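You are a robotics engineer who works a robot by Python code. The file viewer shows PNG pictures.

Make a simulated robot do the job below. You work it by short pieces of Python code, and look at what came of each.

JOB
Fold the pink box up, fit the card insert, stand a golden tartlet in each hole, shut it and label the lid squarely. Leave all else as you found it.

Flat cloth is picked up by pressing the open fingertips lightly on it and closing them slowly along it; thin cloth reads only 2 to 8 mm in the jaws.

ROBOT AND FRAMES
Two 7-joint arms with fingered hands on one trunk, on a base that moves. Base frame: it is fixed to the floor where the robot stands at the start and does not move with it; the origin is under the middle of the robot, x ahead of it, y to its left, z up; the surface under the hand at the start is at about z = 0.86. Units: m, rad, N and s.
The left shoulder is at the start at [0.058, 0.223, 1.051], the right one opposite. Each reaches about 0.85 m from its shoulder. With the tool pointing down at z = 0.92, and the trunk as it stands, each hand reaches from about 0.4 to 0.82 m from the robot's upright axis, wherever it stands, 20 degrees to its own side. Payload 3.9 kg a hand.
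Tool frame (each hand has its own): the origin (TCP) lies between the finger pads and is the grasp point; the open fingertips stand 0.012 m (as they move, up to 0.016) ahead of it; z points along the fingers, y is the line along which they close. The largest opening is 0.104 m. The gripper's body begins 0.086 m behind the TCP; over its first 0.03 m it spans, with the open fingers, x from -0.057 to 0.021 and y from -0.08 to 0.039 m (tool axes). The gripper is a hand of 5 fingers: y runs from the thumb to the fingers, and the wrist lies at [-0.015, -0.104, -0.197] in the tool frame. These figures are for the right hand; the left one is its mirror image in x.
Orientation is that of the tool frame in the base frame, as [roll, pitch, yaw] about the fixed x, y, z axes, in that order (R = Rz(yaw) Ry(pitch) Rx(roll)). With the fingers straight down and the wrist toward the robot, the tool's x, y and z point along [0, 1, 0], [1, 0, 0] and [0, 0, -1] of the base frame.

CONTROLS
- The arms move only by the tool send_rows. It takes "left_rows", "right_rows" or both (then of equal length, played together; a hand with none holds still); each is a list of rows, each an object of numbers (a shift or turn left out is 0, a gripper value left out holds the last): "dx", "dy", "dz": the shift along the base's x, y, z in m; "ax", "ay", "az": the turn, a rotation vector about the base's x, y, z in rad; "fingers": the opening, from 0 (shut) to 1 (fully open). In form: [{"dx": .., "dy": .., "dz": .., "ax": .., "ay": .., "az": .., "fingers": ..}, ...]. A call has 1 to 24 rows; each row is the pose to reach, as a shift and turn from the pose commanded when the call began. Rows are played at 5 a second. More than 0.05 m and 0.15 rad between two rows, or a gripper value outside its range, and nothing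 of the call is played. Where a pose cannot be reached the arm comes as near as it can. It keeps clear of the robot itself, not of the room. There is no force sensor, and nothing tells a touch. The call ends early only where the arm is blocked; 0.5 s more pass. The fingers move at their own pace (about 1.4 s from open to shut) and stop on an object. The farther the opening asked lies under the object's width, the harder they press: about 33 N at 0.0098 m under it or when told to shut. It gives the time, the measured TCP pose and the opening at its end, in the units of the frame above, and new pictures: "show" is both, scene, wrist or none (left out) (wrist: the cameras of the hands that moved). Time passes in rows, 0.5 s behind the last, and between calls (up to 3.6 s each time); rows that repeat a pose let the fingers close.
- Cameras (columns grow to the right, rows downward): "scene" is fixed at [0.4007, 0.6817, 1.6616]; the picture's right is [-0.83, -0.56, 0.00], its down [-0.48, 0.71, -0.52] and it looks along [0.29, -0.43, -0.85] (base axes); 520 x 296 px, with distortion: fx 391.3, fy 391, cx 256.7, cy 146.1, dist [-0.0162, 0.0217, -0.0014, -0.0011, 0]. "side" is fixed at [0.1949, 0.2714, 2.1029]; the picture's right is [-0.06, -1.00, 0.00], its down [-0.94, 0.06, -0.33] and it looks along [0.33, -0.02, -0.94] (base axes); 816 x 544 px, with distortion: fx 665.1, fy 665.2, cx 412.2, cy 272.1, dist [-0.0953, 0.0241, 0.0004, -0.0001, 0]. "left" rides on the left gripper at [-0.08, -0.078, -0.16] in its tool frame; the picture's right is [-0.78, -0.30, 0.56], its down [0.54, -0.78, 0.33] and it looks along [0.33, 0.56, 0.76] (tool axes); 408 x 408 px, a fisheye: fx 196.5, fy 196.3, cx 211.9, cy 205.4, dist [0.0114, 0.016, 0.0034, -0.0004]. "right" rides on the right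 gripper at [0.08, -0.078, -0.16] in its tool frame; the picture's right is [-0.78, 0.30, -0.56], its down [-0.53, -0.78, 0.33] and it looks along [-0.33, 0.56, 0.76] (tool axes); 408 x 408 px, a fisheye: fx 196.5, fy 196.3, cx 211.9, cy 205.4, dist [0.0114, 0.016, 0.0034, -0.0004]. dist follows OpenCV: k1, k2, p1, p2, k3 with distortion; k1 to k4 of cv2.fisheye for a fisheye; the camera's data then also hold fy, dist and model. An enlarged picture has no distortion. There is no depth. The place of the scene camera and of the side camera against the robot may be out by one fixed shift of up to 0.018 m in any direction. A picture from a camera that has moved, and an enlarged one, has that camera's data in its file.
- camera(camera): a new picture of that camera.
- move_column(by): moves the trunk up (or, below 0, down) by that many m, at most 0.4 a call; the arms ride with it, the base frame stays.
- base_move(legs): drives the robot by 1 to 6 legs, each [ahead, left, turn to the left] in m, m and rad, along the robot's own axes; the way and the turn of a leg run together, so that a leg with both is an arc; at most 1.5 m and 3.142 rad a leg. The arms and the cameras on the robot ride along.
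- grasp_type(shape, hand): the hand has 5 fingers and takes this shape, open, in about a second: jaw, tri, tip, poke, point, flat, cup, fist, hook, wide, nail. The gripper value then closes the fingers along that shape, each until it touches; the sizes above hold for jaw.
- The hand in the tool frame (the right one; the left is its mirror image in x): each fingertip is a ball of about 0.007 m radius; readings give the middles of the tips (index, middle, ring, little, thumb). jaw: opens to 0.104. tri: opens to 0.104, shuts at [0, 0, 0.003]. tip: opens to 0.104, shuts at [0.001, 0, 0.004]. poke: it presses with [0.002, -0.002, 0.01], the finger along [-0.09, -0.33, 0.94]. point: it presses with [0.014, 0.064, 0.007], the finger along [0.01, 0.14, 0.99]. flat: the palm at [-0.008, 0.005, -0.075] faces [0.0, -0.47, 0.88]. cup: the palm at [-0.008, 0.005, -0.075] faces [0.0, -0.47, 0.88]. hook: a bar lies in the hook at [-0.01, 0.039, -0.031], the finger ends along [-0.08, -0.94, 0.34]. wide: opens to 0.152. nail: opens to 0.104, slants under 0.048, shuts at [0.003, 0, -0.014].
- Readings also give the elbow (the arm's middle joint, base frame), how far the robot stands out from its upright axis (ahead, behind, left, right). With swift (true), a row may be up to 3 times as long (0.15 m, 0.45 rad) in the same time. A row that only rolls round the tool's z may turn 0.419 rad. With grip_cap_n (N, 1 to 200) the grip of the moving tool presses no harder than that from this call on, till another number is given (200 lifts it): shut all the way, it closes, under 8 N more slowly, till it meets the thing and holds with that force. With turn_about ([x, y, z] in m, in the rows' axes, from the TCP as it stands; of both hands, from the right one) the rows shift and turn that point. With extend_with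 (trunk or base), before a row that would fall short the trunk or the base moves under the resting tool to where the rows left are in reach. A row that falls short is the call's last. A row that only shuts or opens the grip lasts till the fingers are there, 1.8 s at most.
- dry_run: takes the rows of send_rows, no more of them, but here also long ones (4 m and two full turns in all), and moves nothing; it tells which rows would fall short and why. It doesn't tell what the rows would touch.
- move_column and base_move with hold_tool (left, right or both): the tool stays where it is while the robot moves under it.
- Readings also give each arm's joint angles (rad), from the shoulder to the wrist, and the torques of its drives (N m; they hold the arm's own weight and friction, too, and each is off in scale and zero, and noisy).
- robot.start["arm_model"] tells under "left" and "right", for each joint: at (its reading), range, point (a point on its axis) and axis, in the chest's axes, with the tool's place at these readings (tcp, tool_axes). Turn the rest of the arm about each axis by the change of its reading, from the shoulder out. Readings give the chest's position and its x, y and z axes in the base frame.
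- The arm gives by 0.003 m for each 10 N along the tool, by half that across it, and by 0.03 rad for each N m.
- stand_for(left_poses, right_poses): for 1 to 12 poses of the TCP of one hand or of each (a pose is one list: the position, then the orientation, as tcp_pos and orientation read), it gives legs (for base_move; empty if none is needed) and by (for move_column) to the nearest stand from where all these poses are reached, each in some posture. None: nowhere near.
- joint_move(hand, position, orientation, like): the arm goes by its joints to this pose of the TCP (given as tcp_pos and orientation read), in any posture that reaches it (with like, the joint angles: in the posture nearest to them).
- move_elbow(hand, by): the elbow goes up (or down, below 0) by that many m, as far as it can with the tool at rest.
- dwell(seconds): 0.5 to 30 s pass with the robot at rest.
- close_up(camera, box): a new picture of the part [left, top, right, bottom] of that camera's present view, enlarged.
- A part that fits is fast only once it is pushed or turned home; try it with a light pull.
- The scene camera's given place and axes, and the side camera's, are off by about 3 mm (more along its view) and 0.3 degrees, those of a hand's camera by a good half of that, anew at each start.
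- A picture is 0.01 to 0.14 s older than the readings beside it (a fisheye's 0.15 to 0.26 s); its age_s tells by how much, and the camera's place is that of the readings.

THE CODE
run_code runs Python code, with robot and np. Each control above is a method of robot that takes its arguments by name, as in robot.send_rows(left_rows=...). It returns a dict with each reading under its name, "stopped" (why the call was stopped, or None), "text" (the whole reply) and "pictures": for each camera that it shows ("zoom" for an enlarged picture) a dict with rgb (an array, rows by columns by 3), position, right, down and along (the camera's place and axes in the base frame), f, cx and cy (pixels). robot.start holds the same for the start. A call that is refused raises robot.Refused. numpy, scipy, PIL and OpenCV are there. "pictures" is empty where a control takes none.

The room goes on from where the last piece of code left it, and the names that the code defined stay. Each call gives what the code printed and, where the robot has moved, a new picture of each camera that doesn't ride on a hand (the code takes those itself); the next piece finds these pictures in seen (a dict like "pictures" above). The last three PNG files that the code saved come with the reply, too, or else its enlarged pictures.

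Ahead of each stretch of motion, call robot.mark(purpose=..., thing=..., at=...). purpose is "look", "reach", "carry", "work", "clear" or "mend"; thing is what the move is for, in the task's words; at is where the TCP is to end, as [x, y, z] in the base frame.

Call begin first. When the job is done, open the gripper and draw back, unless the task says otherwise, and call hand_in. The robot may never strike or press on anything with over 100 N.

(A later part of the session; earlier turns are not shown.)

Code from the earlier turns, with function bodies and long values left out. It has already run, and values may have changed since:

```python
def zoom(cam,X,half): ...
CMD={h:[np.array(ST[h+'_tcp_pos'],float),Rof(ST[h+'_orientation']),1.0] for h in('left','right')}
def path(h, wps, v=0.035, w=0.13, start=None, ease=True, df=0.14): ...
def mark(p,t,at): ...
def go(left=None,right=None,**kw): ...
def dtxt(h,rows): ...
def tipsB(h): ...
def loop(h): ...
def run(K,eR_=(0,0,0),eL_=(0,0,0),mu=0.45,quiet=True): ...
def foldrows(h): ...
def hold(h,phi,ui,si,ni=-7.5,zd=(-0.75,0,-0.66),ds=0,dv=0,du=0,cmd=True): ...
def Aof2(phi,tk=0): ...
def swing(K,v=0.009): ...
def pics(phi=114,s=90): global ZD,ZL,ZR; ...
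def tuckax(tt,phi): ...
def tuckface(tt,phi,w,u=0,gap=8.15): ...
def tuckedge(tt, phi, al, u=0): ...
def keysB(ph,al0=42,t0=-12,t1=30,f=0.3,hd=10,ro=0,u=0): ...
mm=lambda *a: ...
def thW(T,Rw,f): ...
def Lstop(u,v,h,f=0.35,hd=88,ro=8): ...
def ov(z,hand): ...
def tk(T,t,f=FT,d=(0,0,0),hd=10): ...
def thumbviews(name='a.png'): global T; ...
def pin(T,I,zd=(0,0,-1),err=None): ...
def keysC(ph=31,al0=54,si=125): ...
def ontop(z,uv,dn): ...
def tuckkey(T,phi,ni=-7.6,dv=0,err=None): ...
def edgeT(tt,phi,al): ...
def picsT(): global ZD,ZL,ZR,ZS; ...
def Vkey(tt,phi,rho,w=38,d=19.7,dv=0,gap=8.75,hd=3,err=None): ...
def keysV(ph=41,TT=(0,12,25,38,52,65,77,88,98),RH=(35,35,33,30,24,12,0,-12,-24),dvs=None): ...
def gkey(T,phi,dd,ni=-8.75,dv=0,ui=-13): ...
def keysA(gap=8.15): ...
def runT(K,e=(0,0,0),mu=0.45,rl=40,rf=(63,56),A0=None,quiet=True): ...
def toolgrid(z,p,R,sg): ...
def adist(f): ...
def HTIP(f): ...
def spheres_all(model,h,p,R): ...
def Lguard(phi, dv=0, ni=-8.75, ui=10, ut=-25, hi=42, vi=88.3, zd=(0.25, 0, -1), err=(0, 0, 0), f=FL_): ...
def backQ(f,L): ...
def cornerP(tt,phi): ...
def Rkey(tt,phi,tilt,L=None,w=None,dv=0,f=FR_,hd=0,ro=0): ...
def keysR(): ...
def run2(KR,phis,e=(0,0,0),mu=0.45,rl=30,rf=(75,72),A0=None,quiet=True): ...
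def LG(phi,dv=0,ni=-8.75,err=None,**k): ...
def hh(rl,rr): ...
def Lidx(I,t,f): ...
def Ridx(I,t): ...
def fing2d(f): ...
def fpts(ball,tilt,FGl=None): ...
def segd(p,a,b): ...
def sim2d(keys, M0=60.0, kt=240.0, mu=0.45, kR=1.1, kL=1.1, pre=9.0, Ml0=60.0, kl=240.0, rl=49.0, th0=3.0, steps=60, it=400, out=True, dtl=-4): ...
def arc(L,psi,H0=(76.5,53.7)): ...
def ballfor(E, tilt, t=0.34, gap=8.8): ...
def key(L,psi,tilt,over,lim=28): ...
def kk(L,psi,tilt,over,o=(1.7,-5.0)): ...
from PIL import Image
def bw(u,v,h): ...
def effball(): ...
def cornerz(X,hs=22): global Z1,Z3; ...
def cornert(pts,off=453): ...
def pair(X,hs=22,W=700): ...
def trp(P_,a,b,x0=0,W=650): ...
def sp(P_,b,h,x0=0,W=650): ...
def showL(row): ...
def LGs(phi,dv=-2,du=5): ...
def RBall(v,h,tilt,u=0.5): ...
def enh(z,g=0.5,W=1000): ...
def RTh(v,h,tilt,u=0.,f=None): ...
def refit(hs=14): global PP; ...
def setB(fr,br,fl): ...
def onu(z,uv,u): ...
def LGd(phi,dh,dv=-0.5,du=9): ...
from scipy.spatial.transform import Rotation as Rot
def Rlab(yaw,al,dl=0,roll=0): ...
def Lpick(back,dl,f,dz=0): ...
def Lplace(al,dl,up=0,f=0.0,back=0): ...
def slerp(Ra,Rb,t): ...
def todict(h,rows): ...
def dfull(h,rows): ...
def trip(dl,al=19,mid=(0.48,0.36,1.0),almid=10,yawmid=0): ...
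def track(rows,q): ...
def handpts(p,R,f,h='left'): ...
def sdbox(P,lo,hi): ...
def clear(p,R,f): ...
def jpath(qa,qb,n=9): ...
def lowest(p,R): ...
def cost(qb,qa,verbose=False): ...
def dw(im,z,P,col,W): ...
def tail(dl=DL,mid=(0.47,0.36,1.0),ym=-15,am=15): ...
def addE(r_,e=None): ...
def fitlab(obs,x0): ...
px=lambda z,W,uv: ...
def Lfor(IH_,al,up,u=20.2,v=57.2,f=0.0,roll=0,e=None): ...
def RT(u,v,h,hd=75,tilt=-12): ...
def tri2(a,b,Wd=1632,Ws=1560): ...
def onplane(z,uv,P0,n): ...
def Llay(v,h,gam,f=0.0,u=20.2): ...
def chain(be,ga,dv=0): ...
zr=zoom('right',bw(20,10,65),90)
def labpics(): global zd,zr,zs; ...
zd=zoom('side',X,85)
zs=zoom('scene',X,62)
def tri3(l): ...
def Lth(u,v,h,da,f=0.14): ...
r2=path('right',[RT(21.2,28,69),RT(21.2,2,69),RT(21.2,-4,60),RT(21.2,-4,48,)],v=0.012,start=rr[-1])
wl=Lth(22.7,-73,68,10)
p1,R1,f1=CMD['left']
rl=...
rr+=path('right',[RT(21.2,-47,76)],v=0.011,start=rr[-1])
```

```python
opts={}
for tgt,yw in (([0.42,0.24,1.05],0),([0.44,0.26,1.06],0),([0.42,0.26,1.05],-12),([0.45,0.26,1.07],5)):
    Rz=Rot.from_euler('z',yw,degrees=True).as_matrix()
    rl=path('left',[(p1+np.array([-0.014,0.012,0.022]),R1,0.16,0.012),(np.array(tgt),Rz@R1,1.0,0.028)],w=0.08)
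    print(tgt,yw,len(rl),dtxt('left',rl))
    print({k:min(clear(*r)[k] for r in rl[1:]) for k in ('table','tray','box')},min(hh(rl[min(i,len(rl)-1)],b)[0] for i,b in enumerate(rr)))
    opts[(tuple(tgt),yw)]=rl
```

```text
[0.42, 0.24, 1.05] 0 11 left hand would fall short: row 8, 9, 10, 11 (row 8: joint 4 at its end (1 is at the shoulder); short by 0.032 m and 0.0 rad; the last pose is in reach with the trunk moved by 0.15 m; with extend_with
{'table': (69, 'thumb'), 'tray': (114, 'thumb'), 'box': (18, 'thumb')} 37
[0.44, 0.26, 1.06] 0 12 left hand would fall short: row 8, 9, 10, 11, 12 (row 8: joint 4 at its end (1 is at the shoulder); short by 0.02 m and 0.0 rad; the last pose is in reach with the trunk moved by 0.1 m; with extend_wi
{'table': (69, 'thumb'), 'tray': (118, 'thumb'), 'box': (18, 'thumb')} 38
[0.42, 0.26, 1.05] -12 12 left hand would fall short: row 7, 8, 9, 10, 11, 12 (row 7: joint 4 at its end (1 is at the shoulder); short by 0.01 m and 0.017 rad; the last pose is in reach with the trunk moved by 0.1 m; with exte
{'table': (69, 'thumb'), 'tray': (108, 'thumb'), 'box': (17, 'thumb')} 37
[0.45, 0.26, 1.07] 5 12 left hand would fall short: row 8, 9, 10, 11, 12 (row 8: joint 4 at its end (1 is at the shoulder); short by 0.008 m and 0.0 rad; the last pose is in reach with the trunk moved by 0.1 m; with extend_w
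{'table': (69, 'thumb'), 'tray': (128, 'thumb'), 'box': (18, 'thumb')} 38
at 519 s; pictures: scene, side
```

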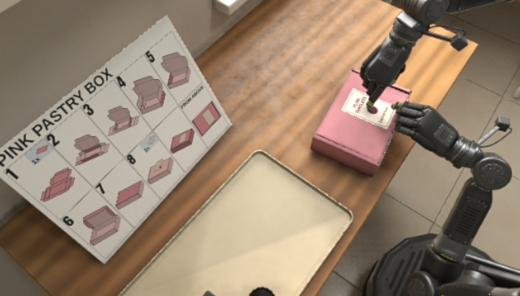

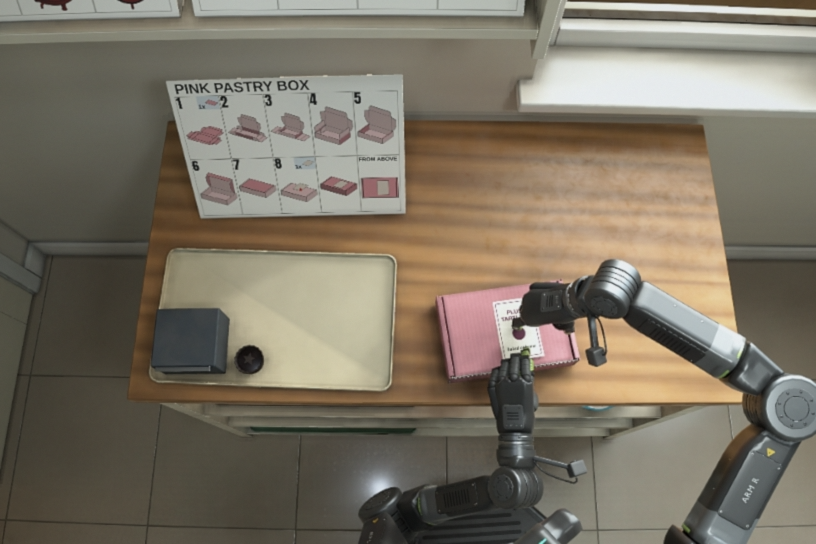

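```python
for tgt,yw,pt in (([0.48,0.25,1.05],0,0),([0.47,0.25,1.04],-15,15),([0.49,0.26,1.05],-20,10),([0.46,0.25,1.04],0,25)):
    Rz=Rot.from_euler('yz',[pt,yw],degrees=True).as_matrix()
    rl=path('left',[(p1+np.array([-0.008,0.016,0.022]),R1,0.16,0.012),(np.array(tgt),Rz@R1,1.0,0.028)],w=0.08)
    print(tgt,yw,pt,len(rl),dtxt('left',rl))
    print({k:min(clear(*r)[k] for r in rl[1:]) for k in ('table','tray','box')},min(hh(rl[min(i,len(rl)-1)],b)[0] for i,b in enumerate(rr)))
    opts[(tuple(tgt),yw,pt)]=rl
```

```text
[0.48, 0.25, 1.05] 0 0 12 left hand would fall short: row 9, 10, 11, 12 (row 9: joint 4 at its end (1 is at the shoulder); short by 0.011 m and 0.0 rad; another posture of the arm reaches the last pose; with extend_with the ro
{'table': (69, 'thumb'), 'tray': (111, 'thumb'), 'box': (16, 'thumb')} 36
[0.47, 0.25, 1.04] -15 15 11 left hand would fall short: row 7, 8, 9, 10, 11 (row 7: joint 4 at its end (1 is at the shoulder); short by 0.01 m and 0.017 rad; another posture of the arm reaches the last pose; with extend_with the
{'table': (70, 'thumb'), 'tray': (108, 'thumb'), 'box': (17, 'thumb')} 36
[0.49, 0.26, 1.05] -20 10 12 left hand would fall short: row 8, 9, 10, 11, 12 (row 8: joint 4, 5 at its end (1 is at the shoulder); short by 0.027 m and 0.052 rad; another posture of the arm reaches the last pose; with extend_wit
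{'table': (69, 'thumb'), 'tray': (111, 'thumb'), 'box': (17, 'thumb')} 35
[0.46, 0.25, 1.04] 0 25 11 left hand would fall short: row 11 (row 11: the arm would meet the robot's body; short by 0.017 m and 0.017 rad; another posture of the arm reaches the last pose; with extend_with the robot looks for 
{'table': (70, 'thumb'), 'tray': (118, 'thumb'), 'box': (17, 'thumb')} 36
at 519 s; pictures: scene, side
```

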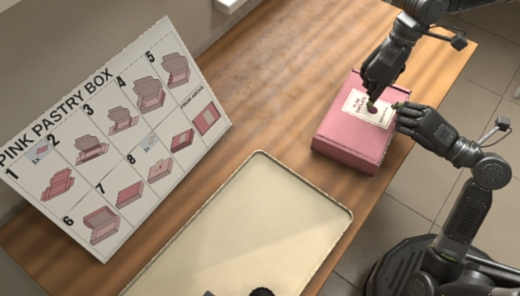

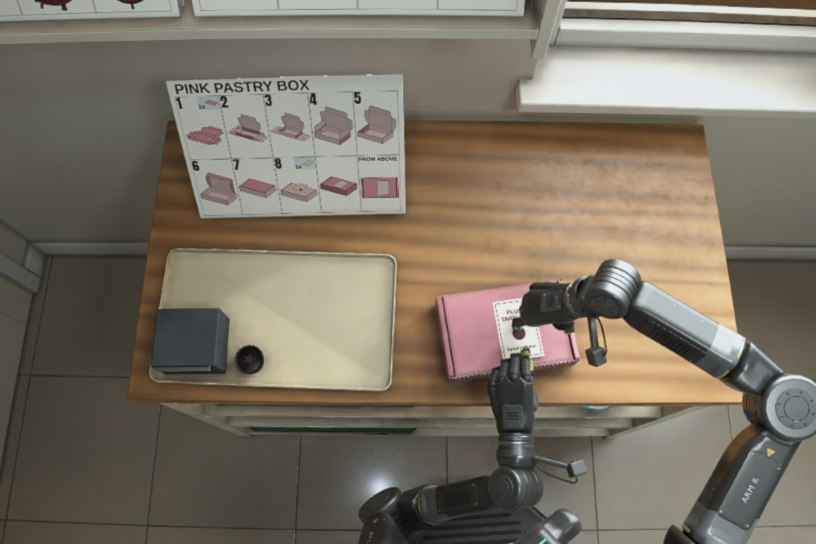

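```python
for tgt,yw,pt in (([0.50,0.25,1.04],5,15),([0.48,0.25,1.04],15,15),([0.52,0.27,1.05],10,10),([0.50,0.27,1.04],20,10)):
    Rz=Rot.from_euler('yz',[pt,yw],degrees=True).as_matrix()
    rl=path('left',[(p1+np.array([-0.008,0.016,0.022]),R1,0.16,0.012),(np.array(tgt),Rz@R1,1.0,0.028)],w=0.08)
    print(tgt,yw,pt,len(rl),dtxt('left',rl))
    print({k:min(clear(*r)[k] for r in rl[1:]) for k in ('table','tray','box')},min(hh(rl[min(i,len(rl)-1)],b)[0] for i,b in enumerate(rr)))
    opts[(tuple(tgt),yw,pt)]=rl
```

```text
[0.5, 0.25, 1.04] 5 15 12 every row is in reach
{'table': (69, 'thumb'), 'tray': (111, 'thumb'), 'box': (17, 'thumb')} 35
[0.48, 0.25, 1.04] 15 15 12 every row is in reach
{'table': (69, 'thumb'), 'tray': (113, 'thumb'), 'box': (16, 'thumb')} 36
[0.52, 0.27, 1.05] 10 10 13 every row is in reach
{'table': (69, 'thumb'), 'tray': (114, 'thumb'), 'box': (17, 'thumb')} 35
[0.5, 0.27, 1.04] 20 10 12 every row is in reach
{'table': (70, 'thumb'), 'tray': (105, 'thumb'), 'box': (17, 'thumb')} 36
at 519 s; pictures: scene, side
```

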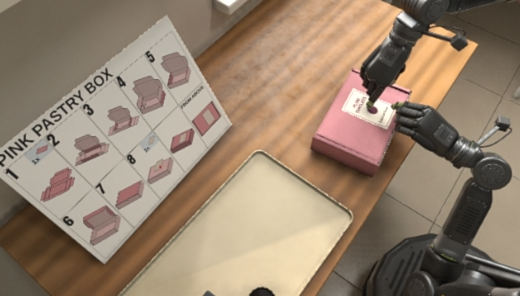

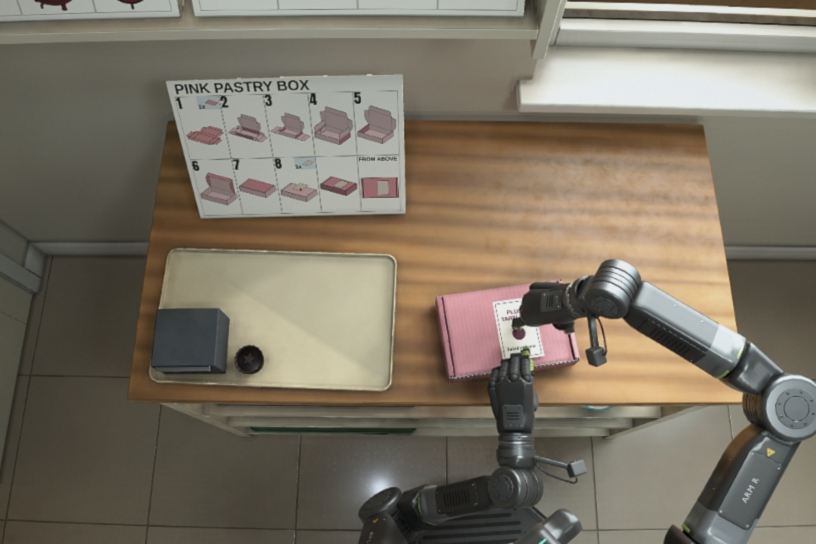

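```python
rl=opts[((0.52,0.27,1.05),10,10)]
mark('work','label: press its near end down',rr[-1][0])
go(rl,rr)
print(tipsB('right'))
labpics()
```

```text
left tcp [0.5188 0.2713 1.0513] err mm [-1.2  1.3  1.3] rot [ 0.2 -0.   0.1] w 0.1041 elbow [0.2435, 0.2985, 0.8026] q [0.829, -0.093, -0.173, 2.349, 2.859, 1.548, -2.704]
right tcp [0.435  0.0041 0.9523] err mm [-2.5 -0.1 -0.2] rot [-0.1 -0.  -0.1] w 0.0776 elbow [0.2705, -0.3111, 1.1475] q [2.145, 0.703, -1.731, 1.772, 2.04, -1.203, -0.367]
t 523.2 chest [-0.01, 0.109, 1.0549]
[[ 18.4491 -46.6045  78.8548]
 [101.9069 -68.8009  98.2239]]
at 523 s; pictures: scene, side, a.png, b.png, c.png
```

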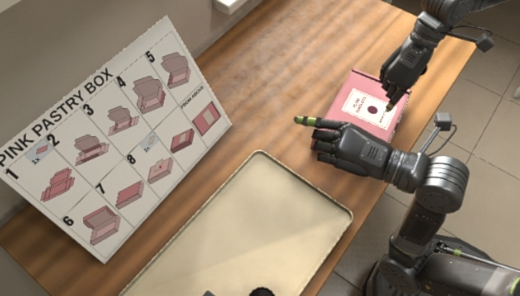

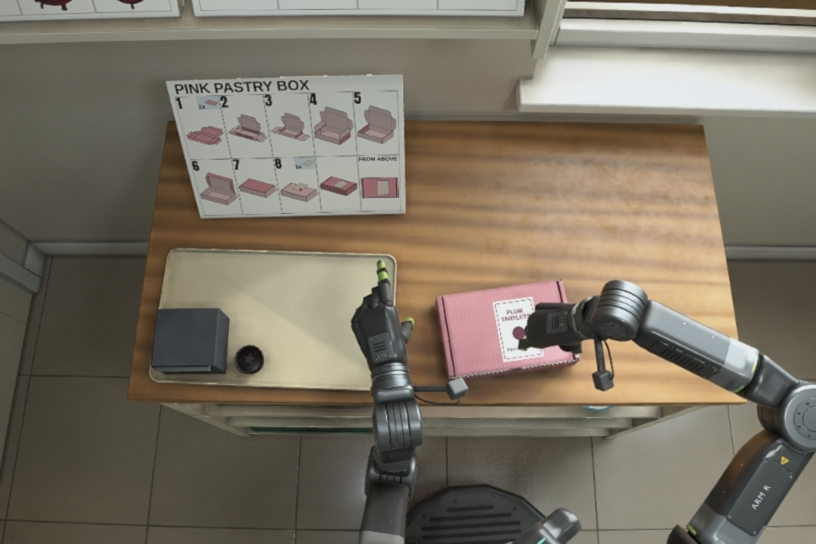

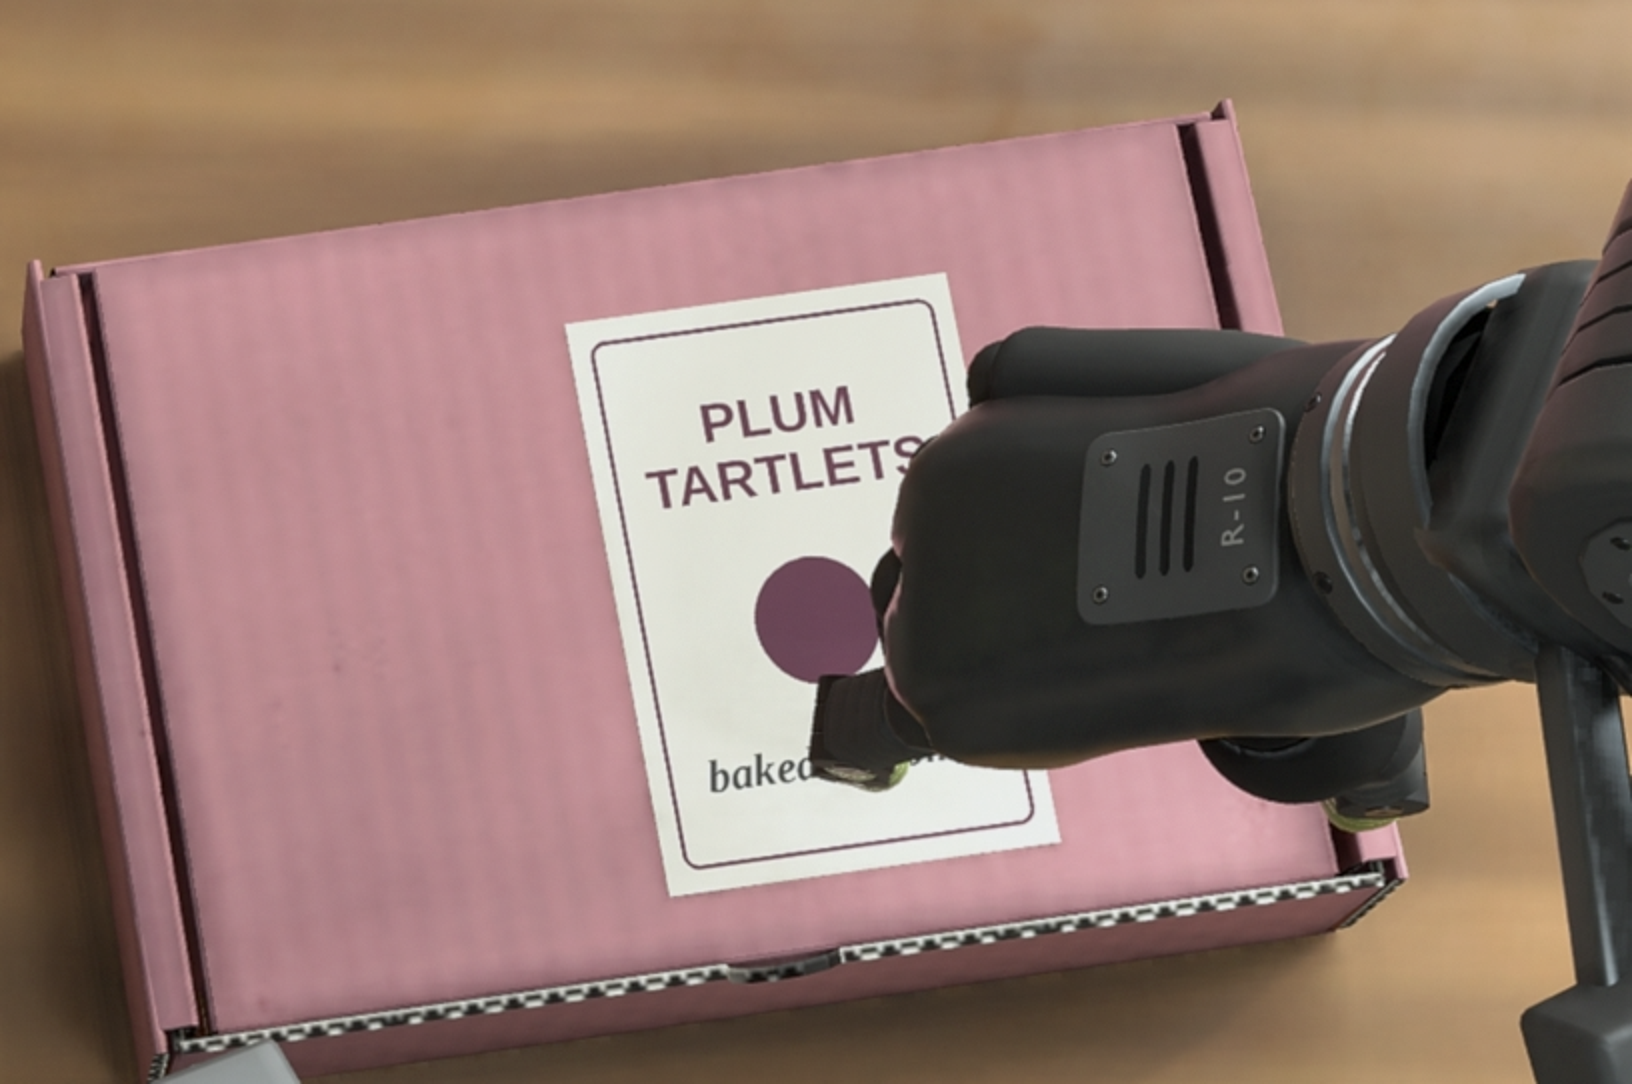

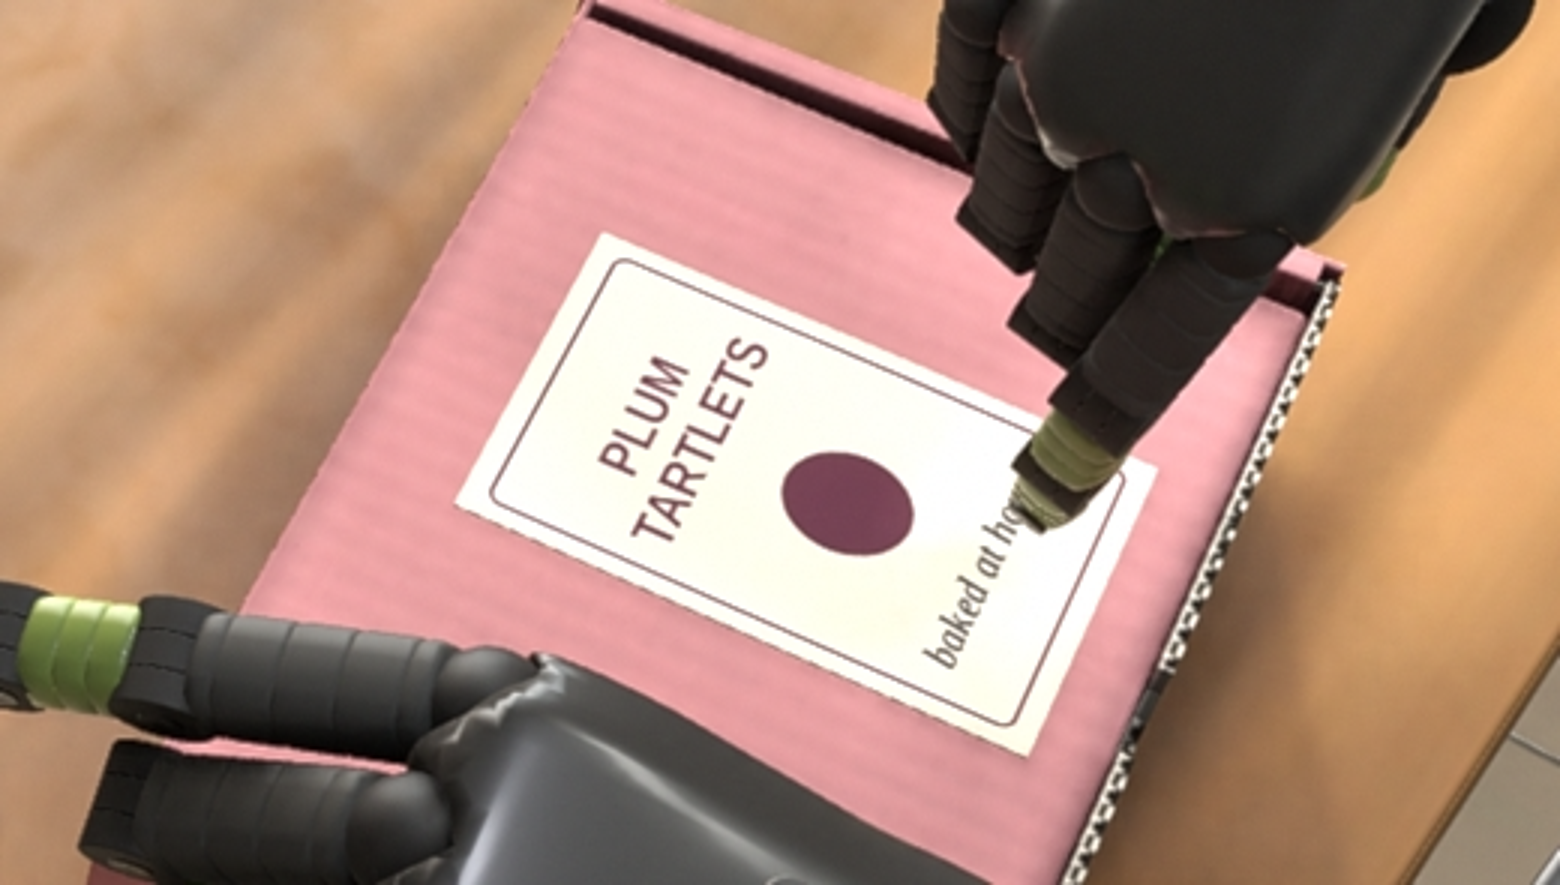

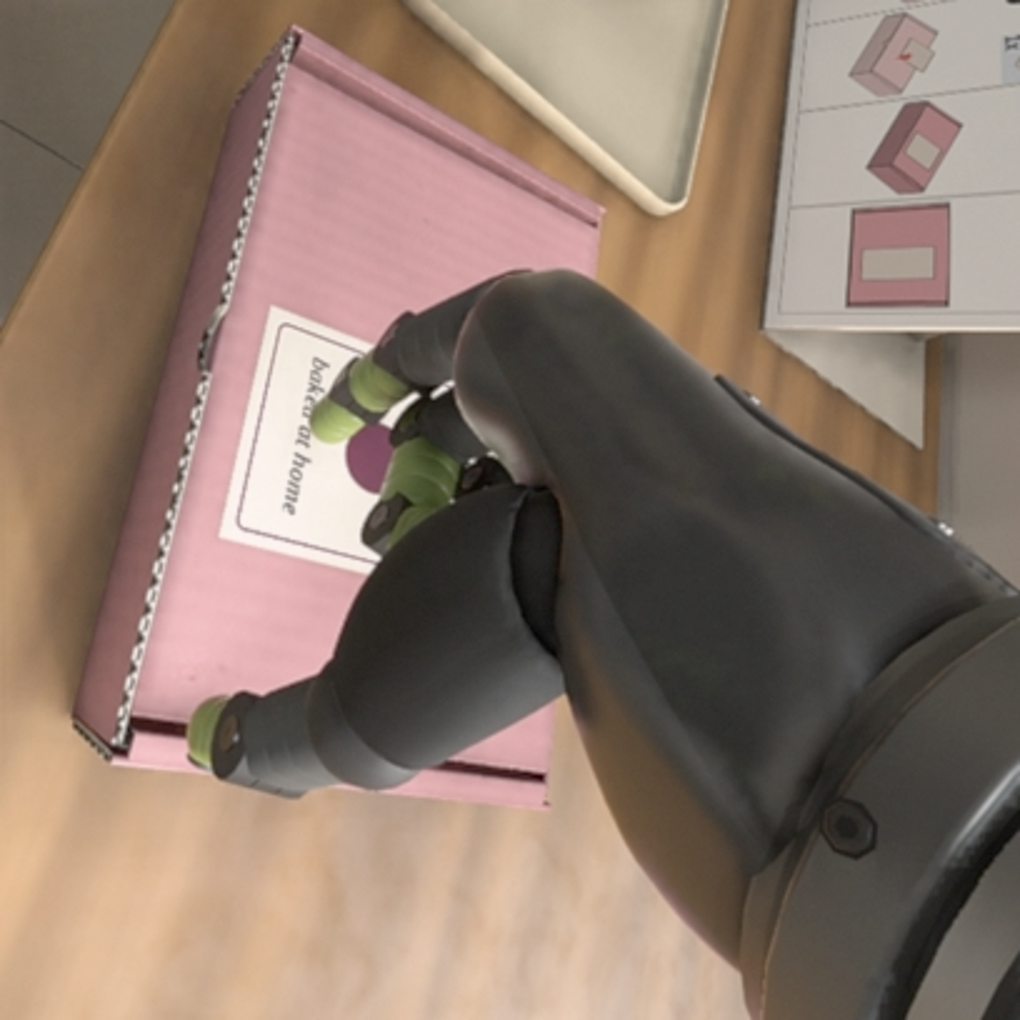

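```python
C=[tri3([(zd,1632,(566,324)),(zs,1560,(456,503))]),tri3([(zd,1632,(946,273)),(zs,1560,(605,233))]),tri3([(zd,1632,(1060,842)),(zs,1560,(1159,467)),(zr,1020,(219,537))]),tri3([(zd,1632,(670,896)),(zs,1560,(1028,757)),(zr,1020,(271,306))])]
for c in C: print(c)
P=np.array([c[0] for c in C]); print('centre',P.mean(0),'angle',np.degrees(np.arctan2(*((P[0]+P[1]-P[2]-P[3])[:2]))))
for nm,a,b in (('lid BR',(1178,126),(583,17)),('lid FR',(1337,873),(1307,316))): print(nm,tri2(a,b))
z=robot.close_up(camera='side',box=[270,145,410,215])['pictures']['zoom']
Image.fromarray(z['rgb']).resize((1680,840),Image.LANCZOS).save('a.png')
z=zoom('left',bw(0,0,55),70); Image.fromarray(enh(z,0.8,1200)).save('b.png')
z=zoom('right',bw(0,-79,45),90); Image.fromarray(enh(z,0.7,1200)).save('c.png')
```

```text
(array([-18.5973,  51.1871,  55.0557]), array([0.0577, 0.0577]))
(array([57.3569, 50.8811, 54.6122]), array([0.1604, 0.1604]))
(array([ 57.2334, -62.4764,  51.5913]), array([0.6641, 0.3143, 0.9514]))
(array([-18.4342, -62.1406,  50.819 ]), array([0.5886, 0.5879, 1.0542]))
centre [19.3897 -5.6372 53.0195] angle -0.010016339317879795
lid BR (array([109.7065,  75.3267,  52.7275]), np.float64(0.31464818804917316))
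lid FR (array([108.1735, -76.3322,  50.1699]), np.float64(0.2060310739372863))
at 523 s; pictures: a.png, b.png, c.png
```

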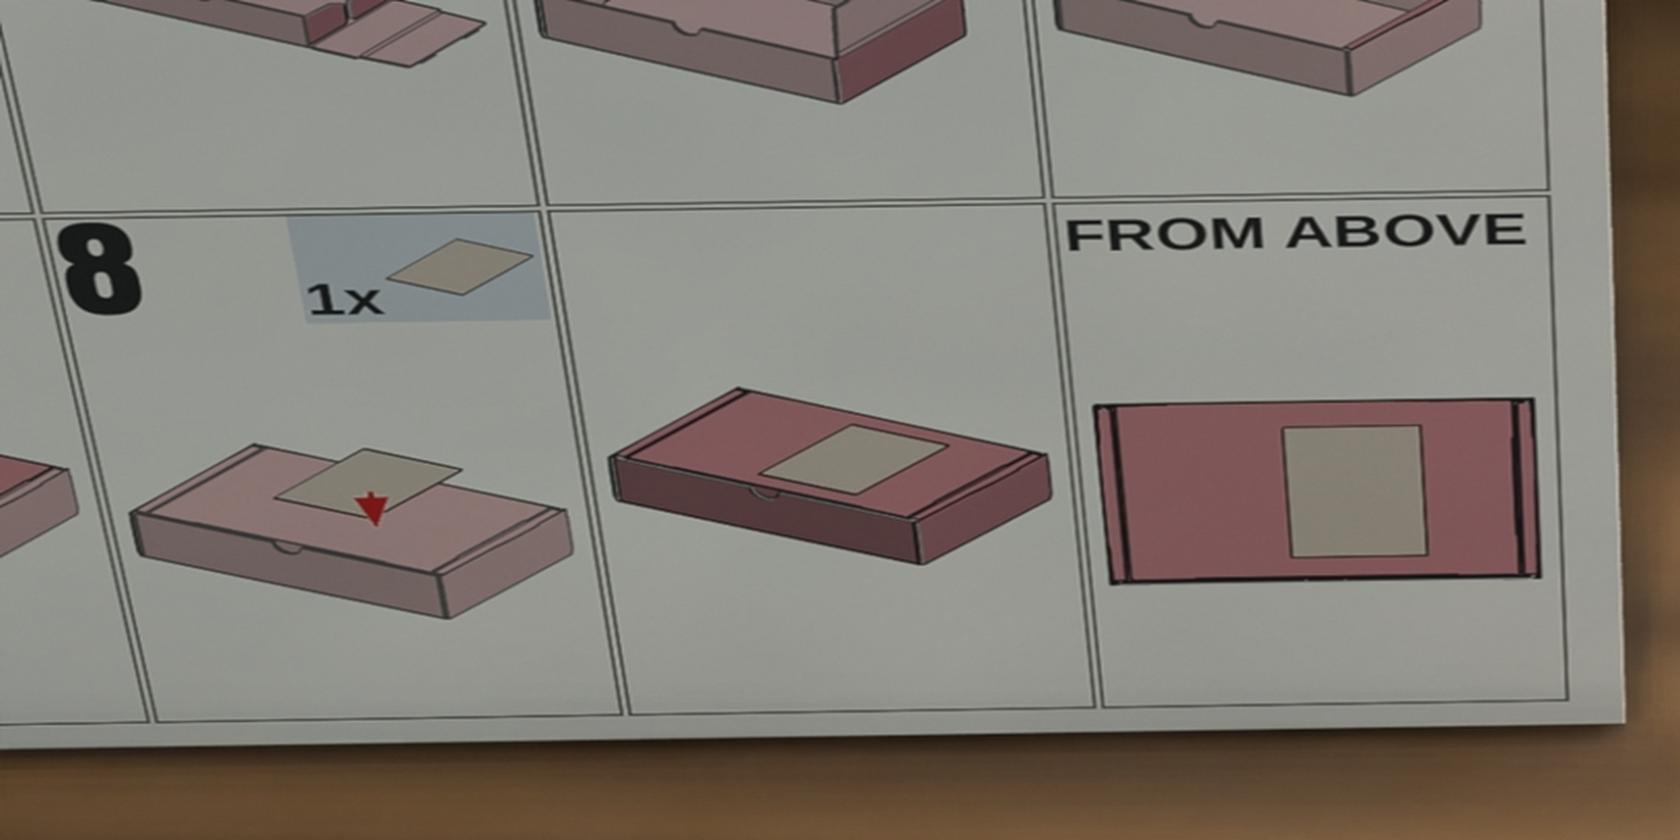

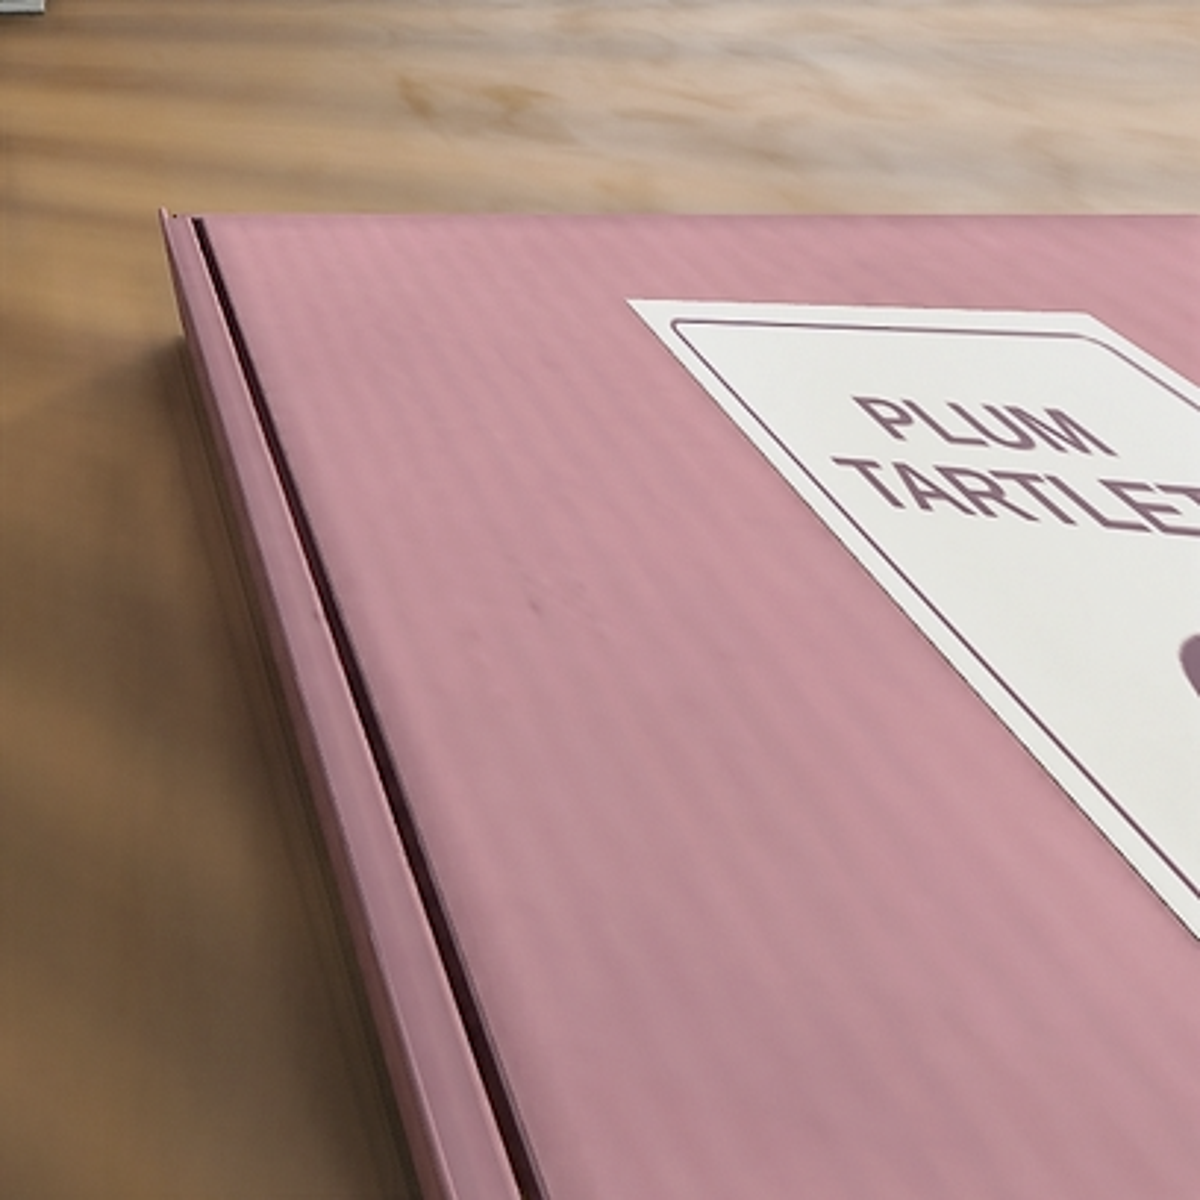

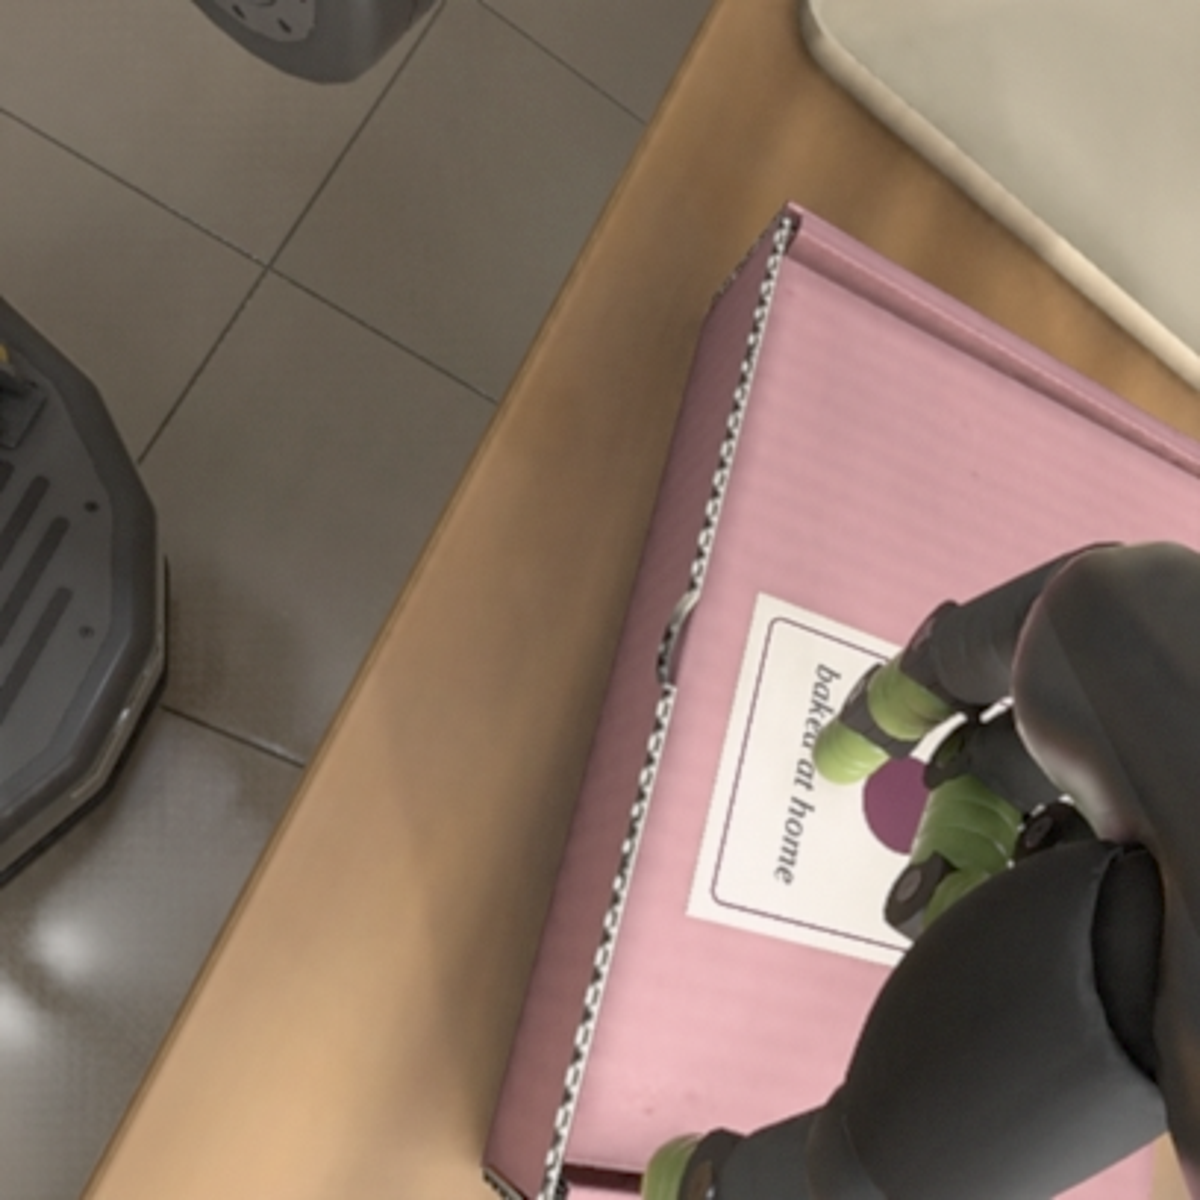

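```python
p2,R2,f2=CMD['right']
rr=path('right',[(p2+np.array([0.003,-0.02,0.035]),R2,0.8,0.018),(np.array([0.47,-0.19,1.06]),R2,1.0,0.032)])
print(len(rr),dtxt('right',rr))
mark('clear','pink box: draw the hand clear',rr[-1][0])
go(None,rr)
X=bw(0,0,40)
zd=zoom('side',X,95); zs=zoom('scene',X,70)
Image.fromarray(enh(zd,0.9,1632)).save('a.png'); Image.fromarray(enh(zs,1.0,1560)).save('b.png')
zr=zoom('right',X,90); Image.fromarray(enh(zr,0.7,1100)).save('c.png')
```

```text
10 every row is in reach
left tcp [0.5185 0.2709 1.0515] err mm [-1.5  0.9  1.5] rot [ 0.2 -0.   0.1] w 0.1041 elbow [0.2423, 0.3, 0.8042] q [0.826, -0.091, -0.173, 2.349, 2.861, 1.546, -2.704]
right tcp [ 0.4688 -0.1893  1.0596] err mm [-1.2  0.7 -0.4] rot [-0.1 -0.  -0.1] w 0.0947 elbow [0.2104, -0.363, 1.158] q [2.281, 0.915, -1.679, 1.354, 2.176, -1.67, -0.834]
t 525.7 chest [-0.0093, 0.1077, 1.0554]
at 528 s; pictures: scene, side, a.png, b.png, c.png
```

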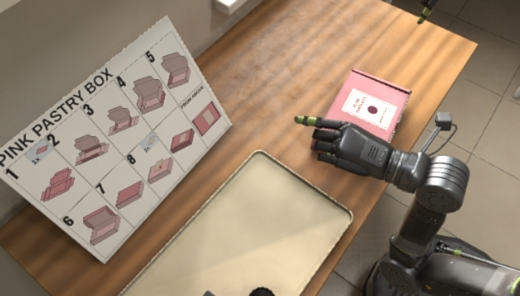

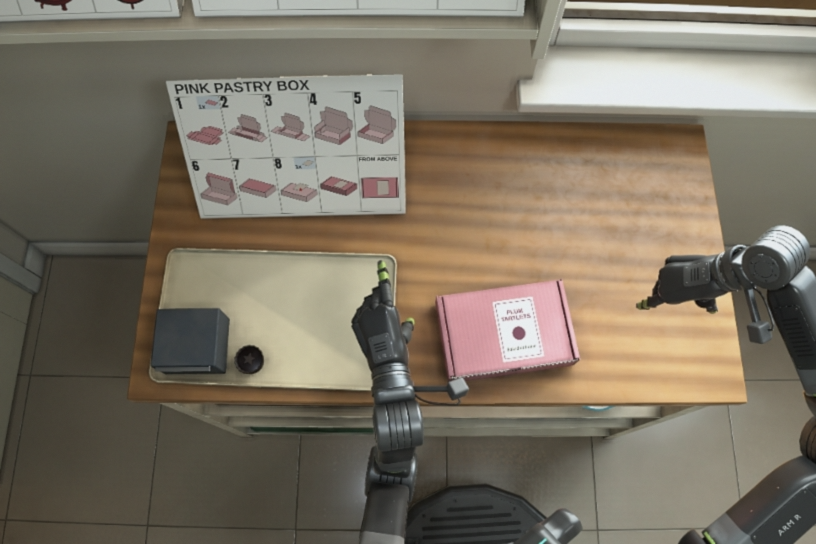

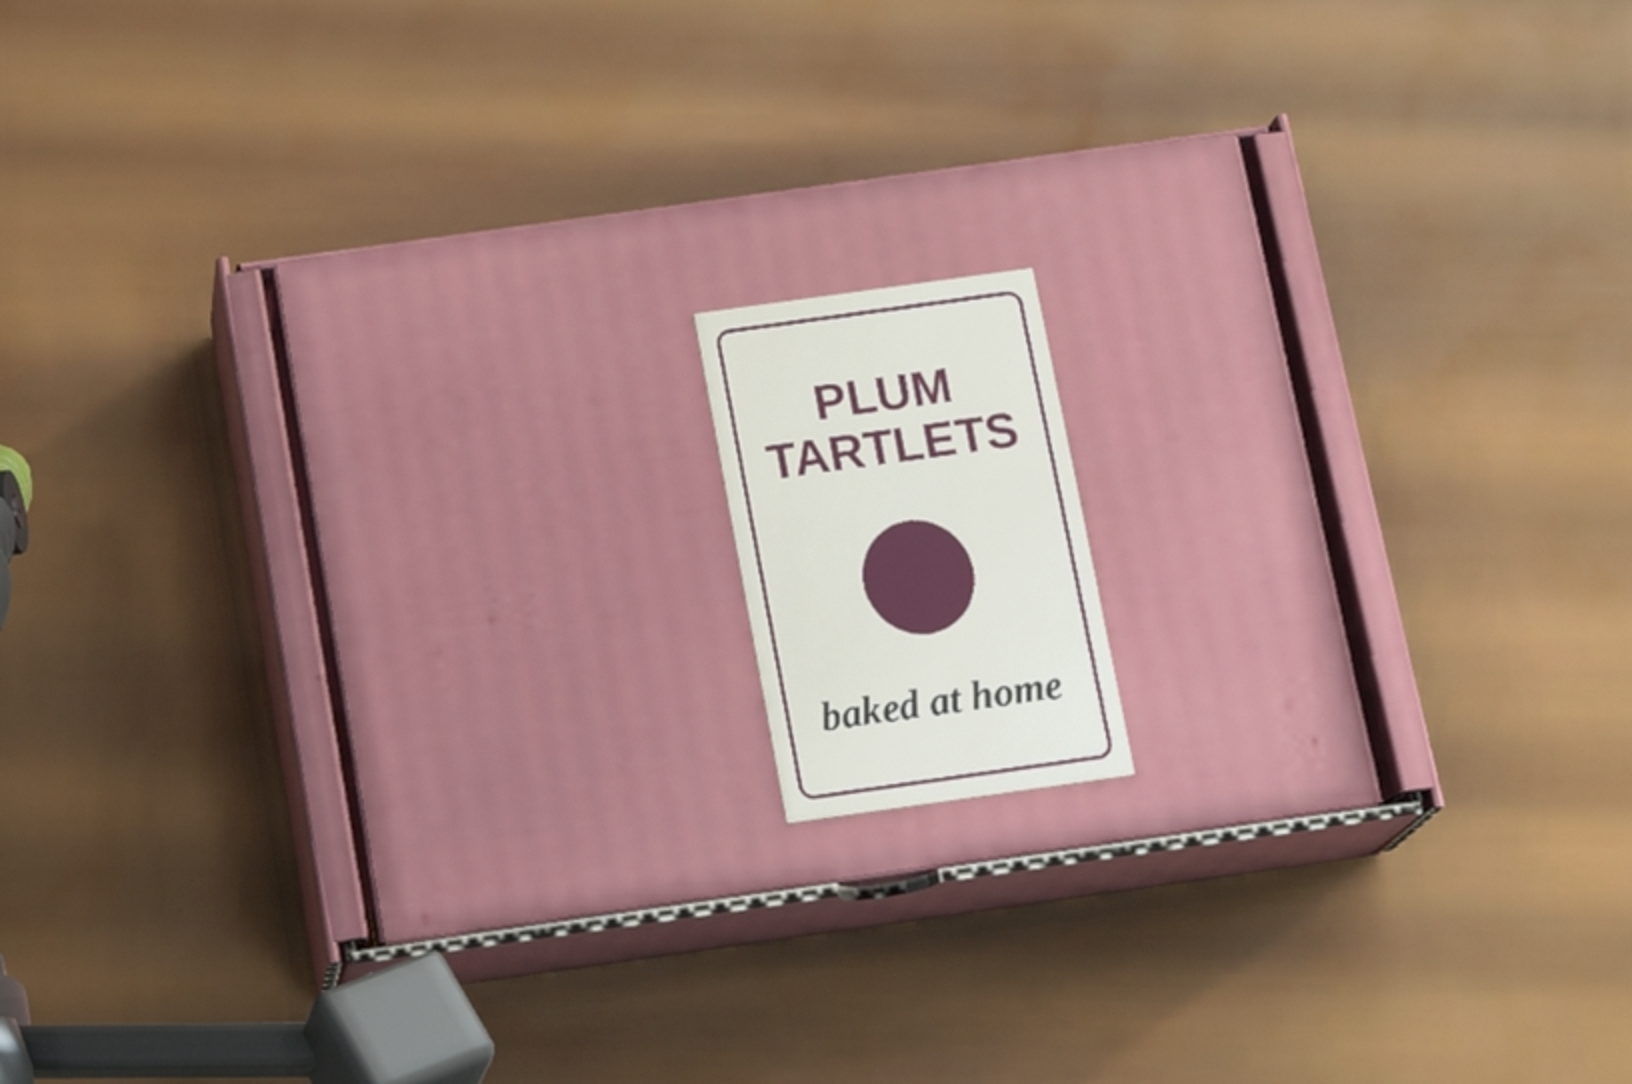

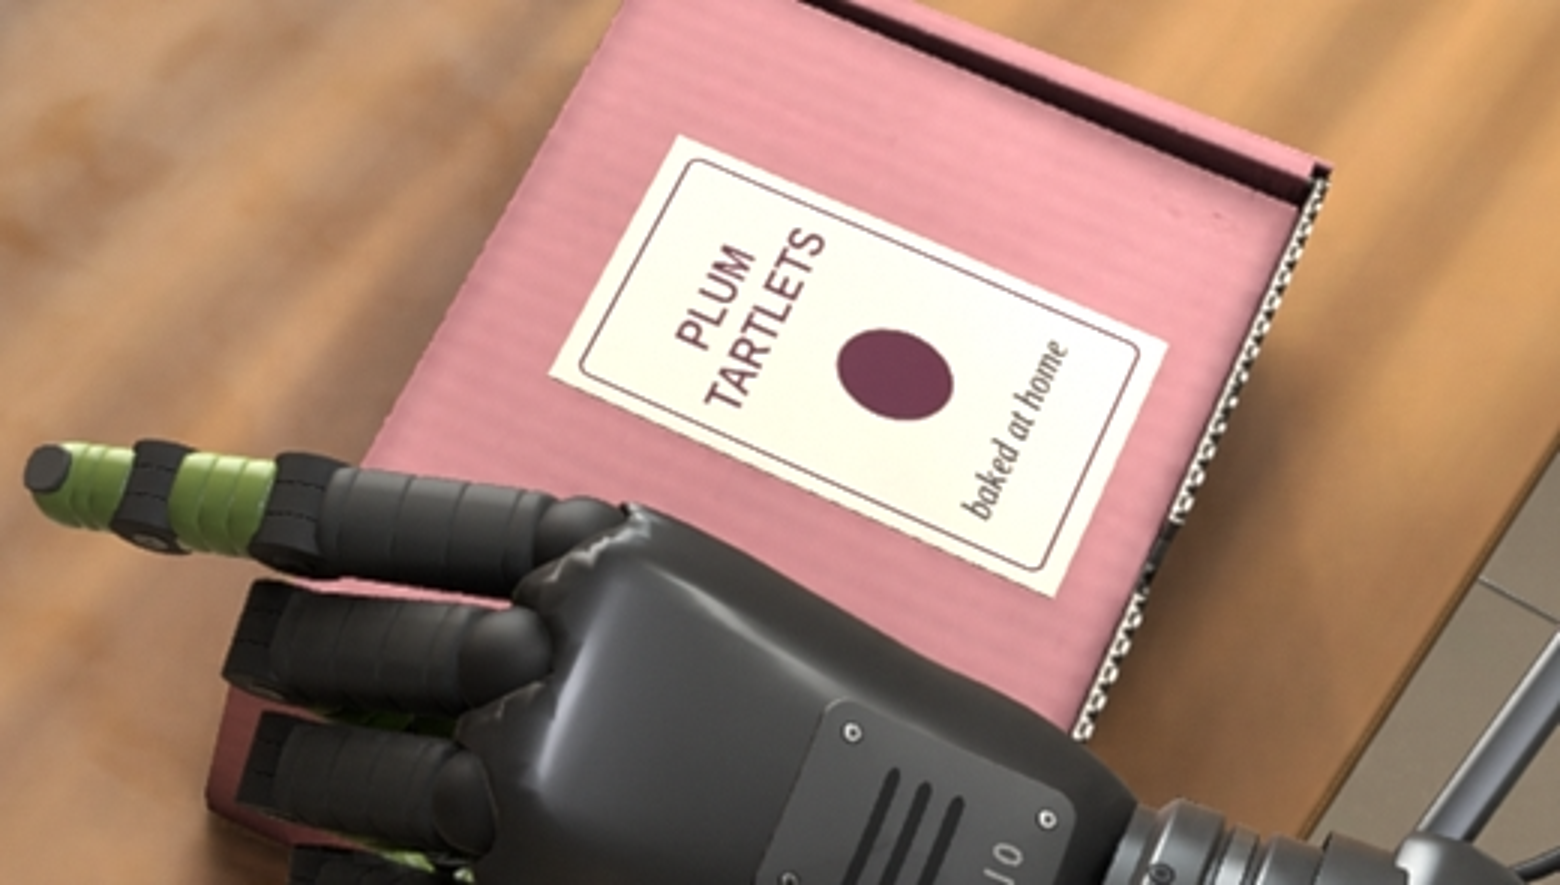

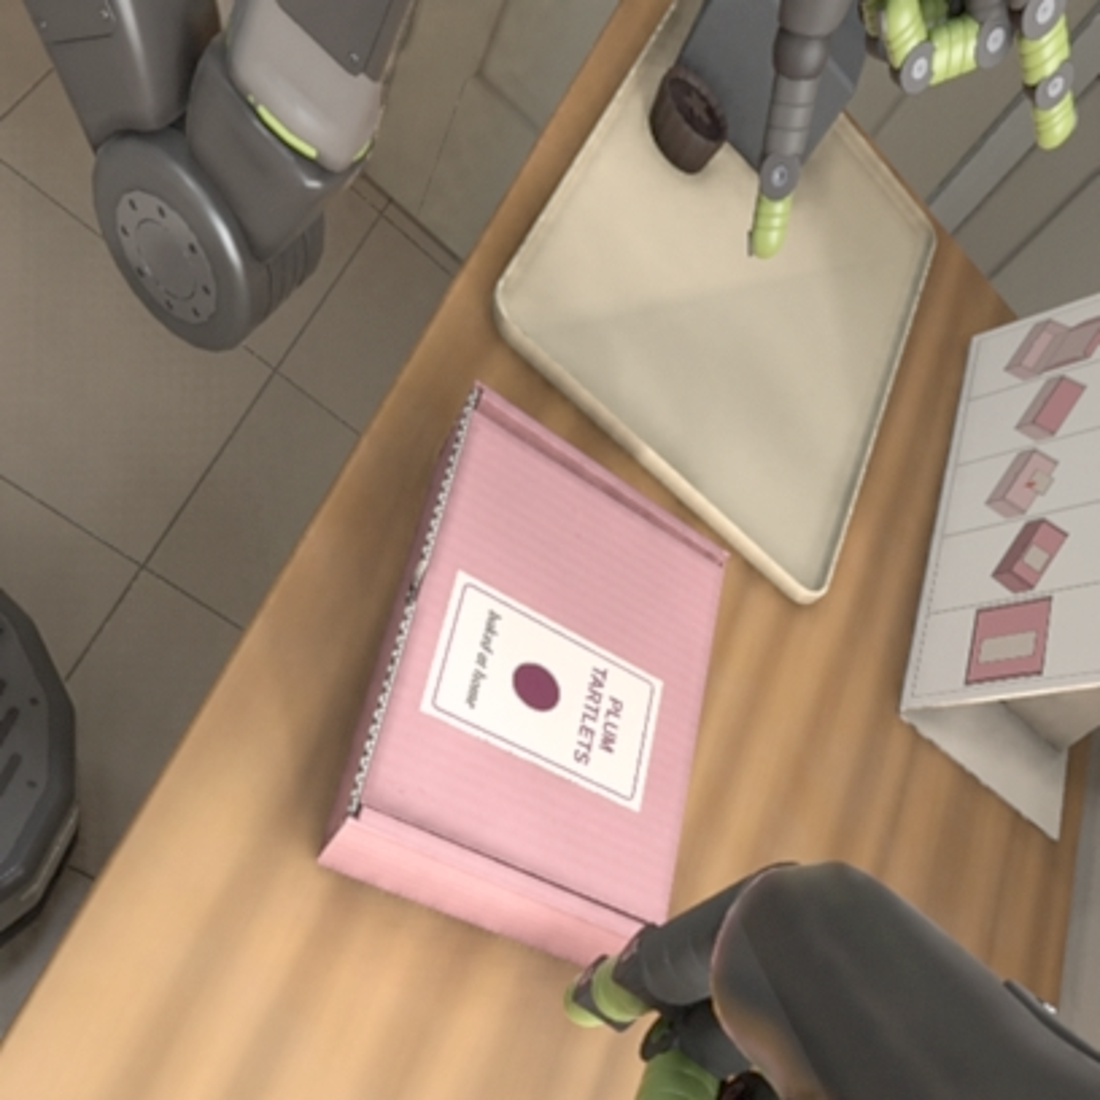

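```python
a=robot.start['pictures']['side']['rgb']; b=robot.camera(camera='side')['pictures']['side']['rgb']
im=np.vstack([a[60:450,100:780],b[60:450,100:780]])
Image.fromarray(im).resize((1360,1560),Image.LANCZOS).save('a.png')
```

```text
at 530 s; pictures: a.png
```

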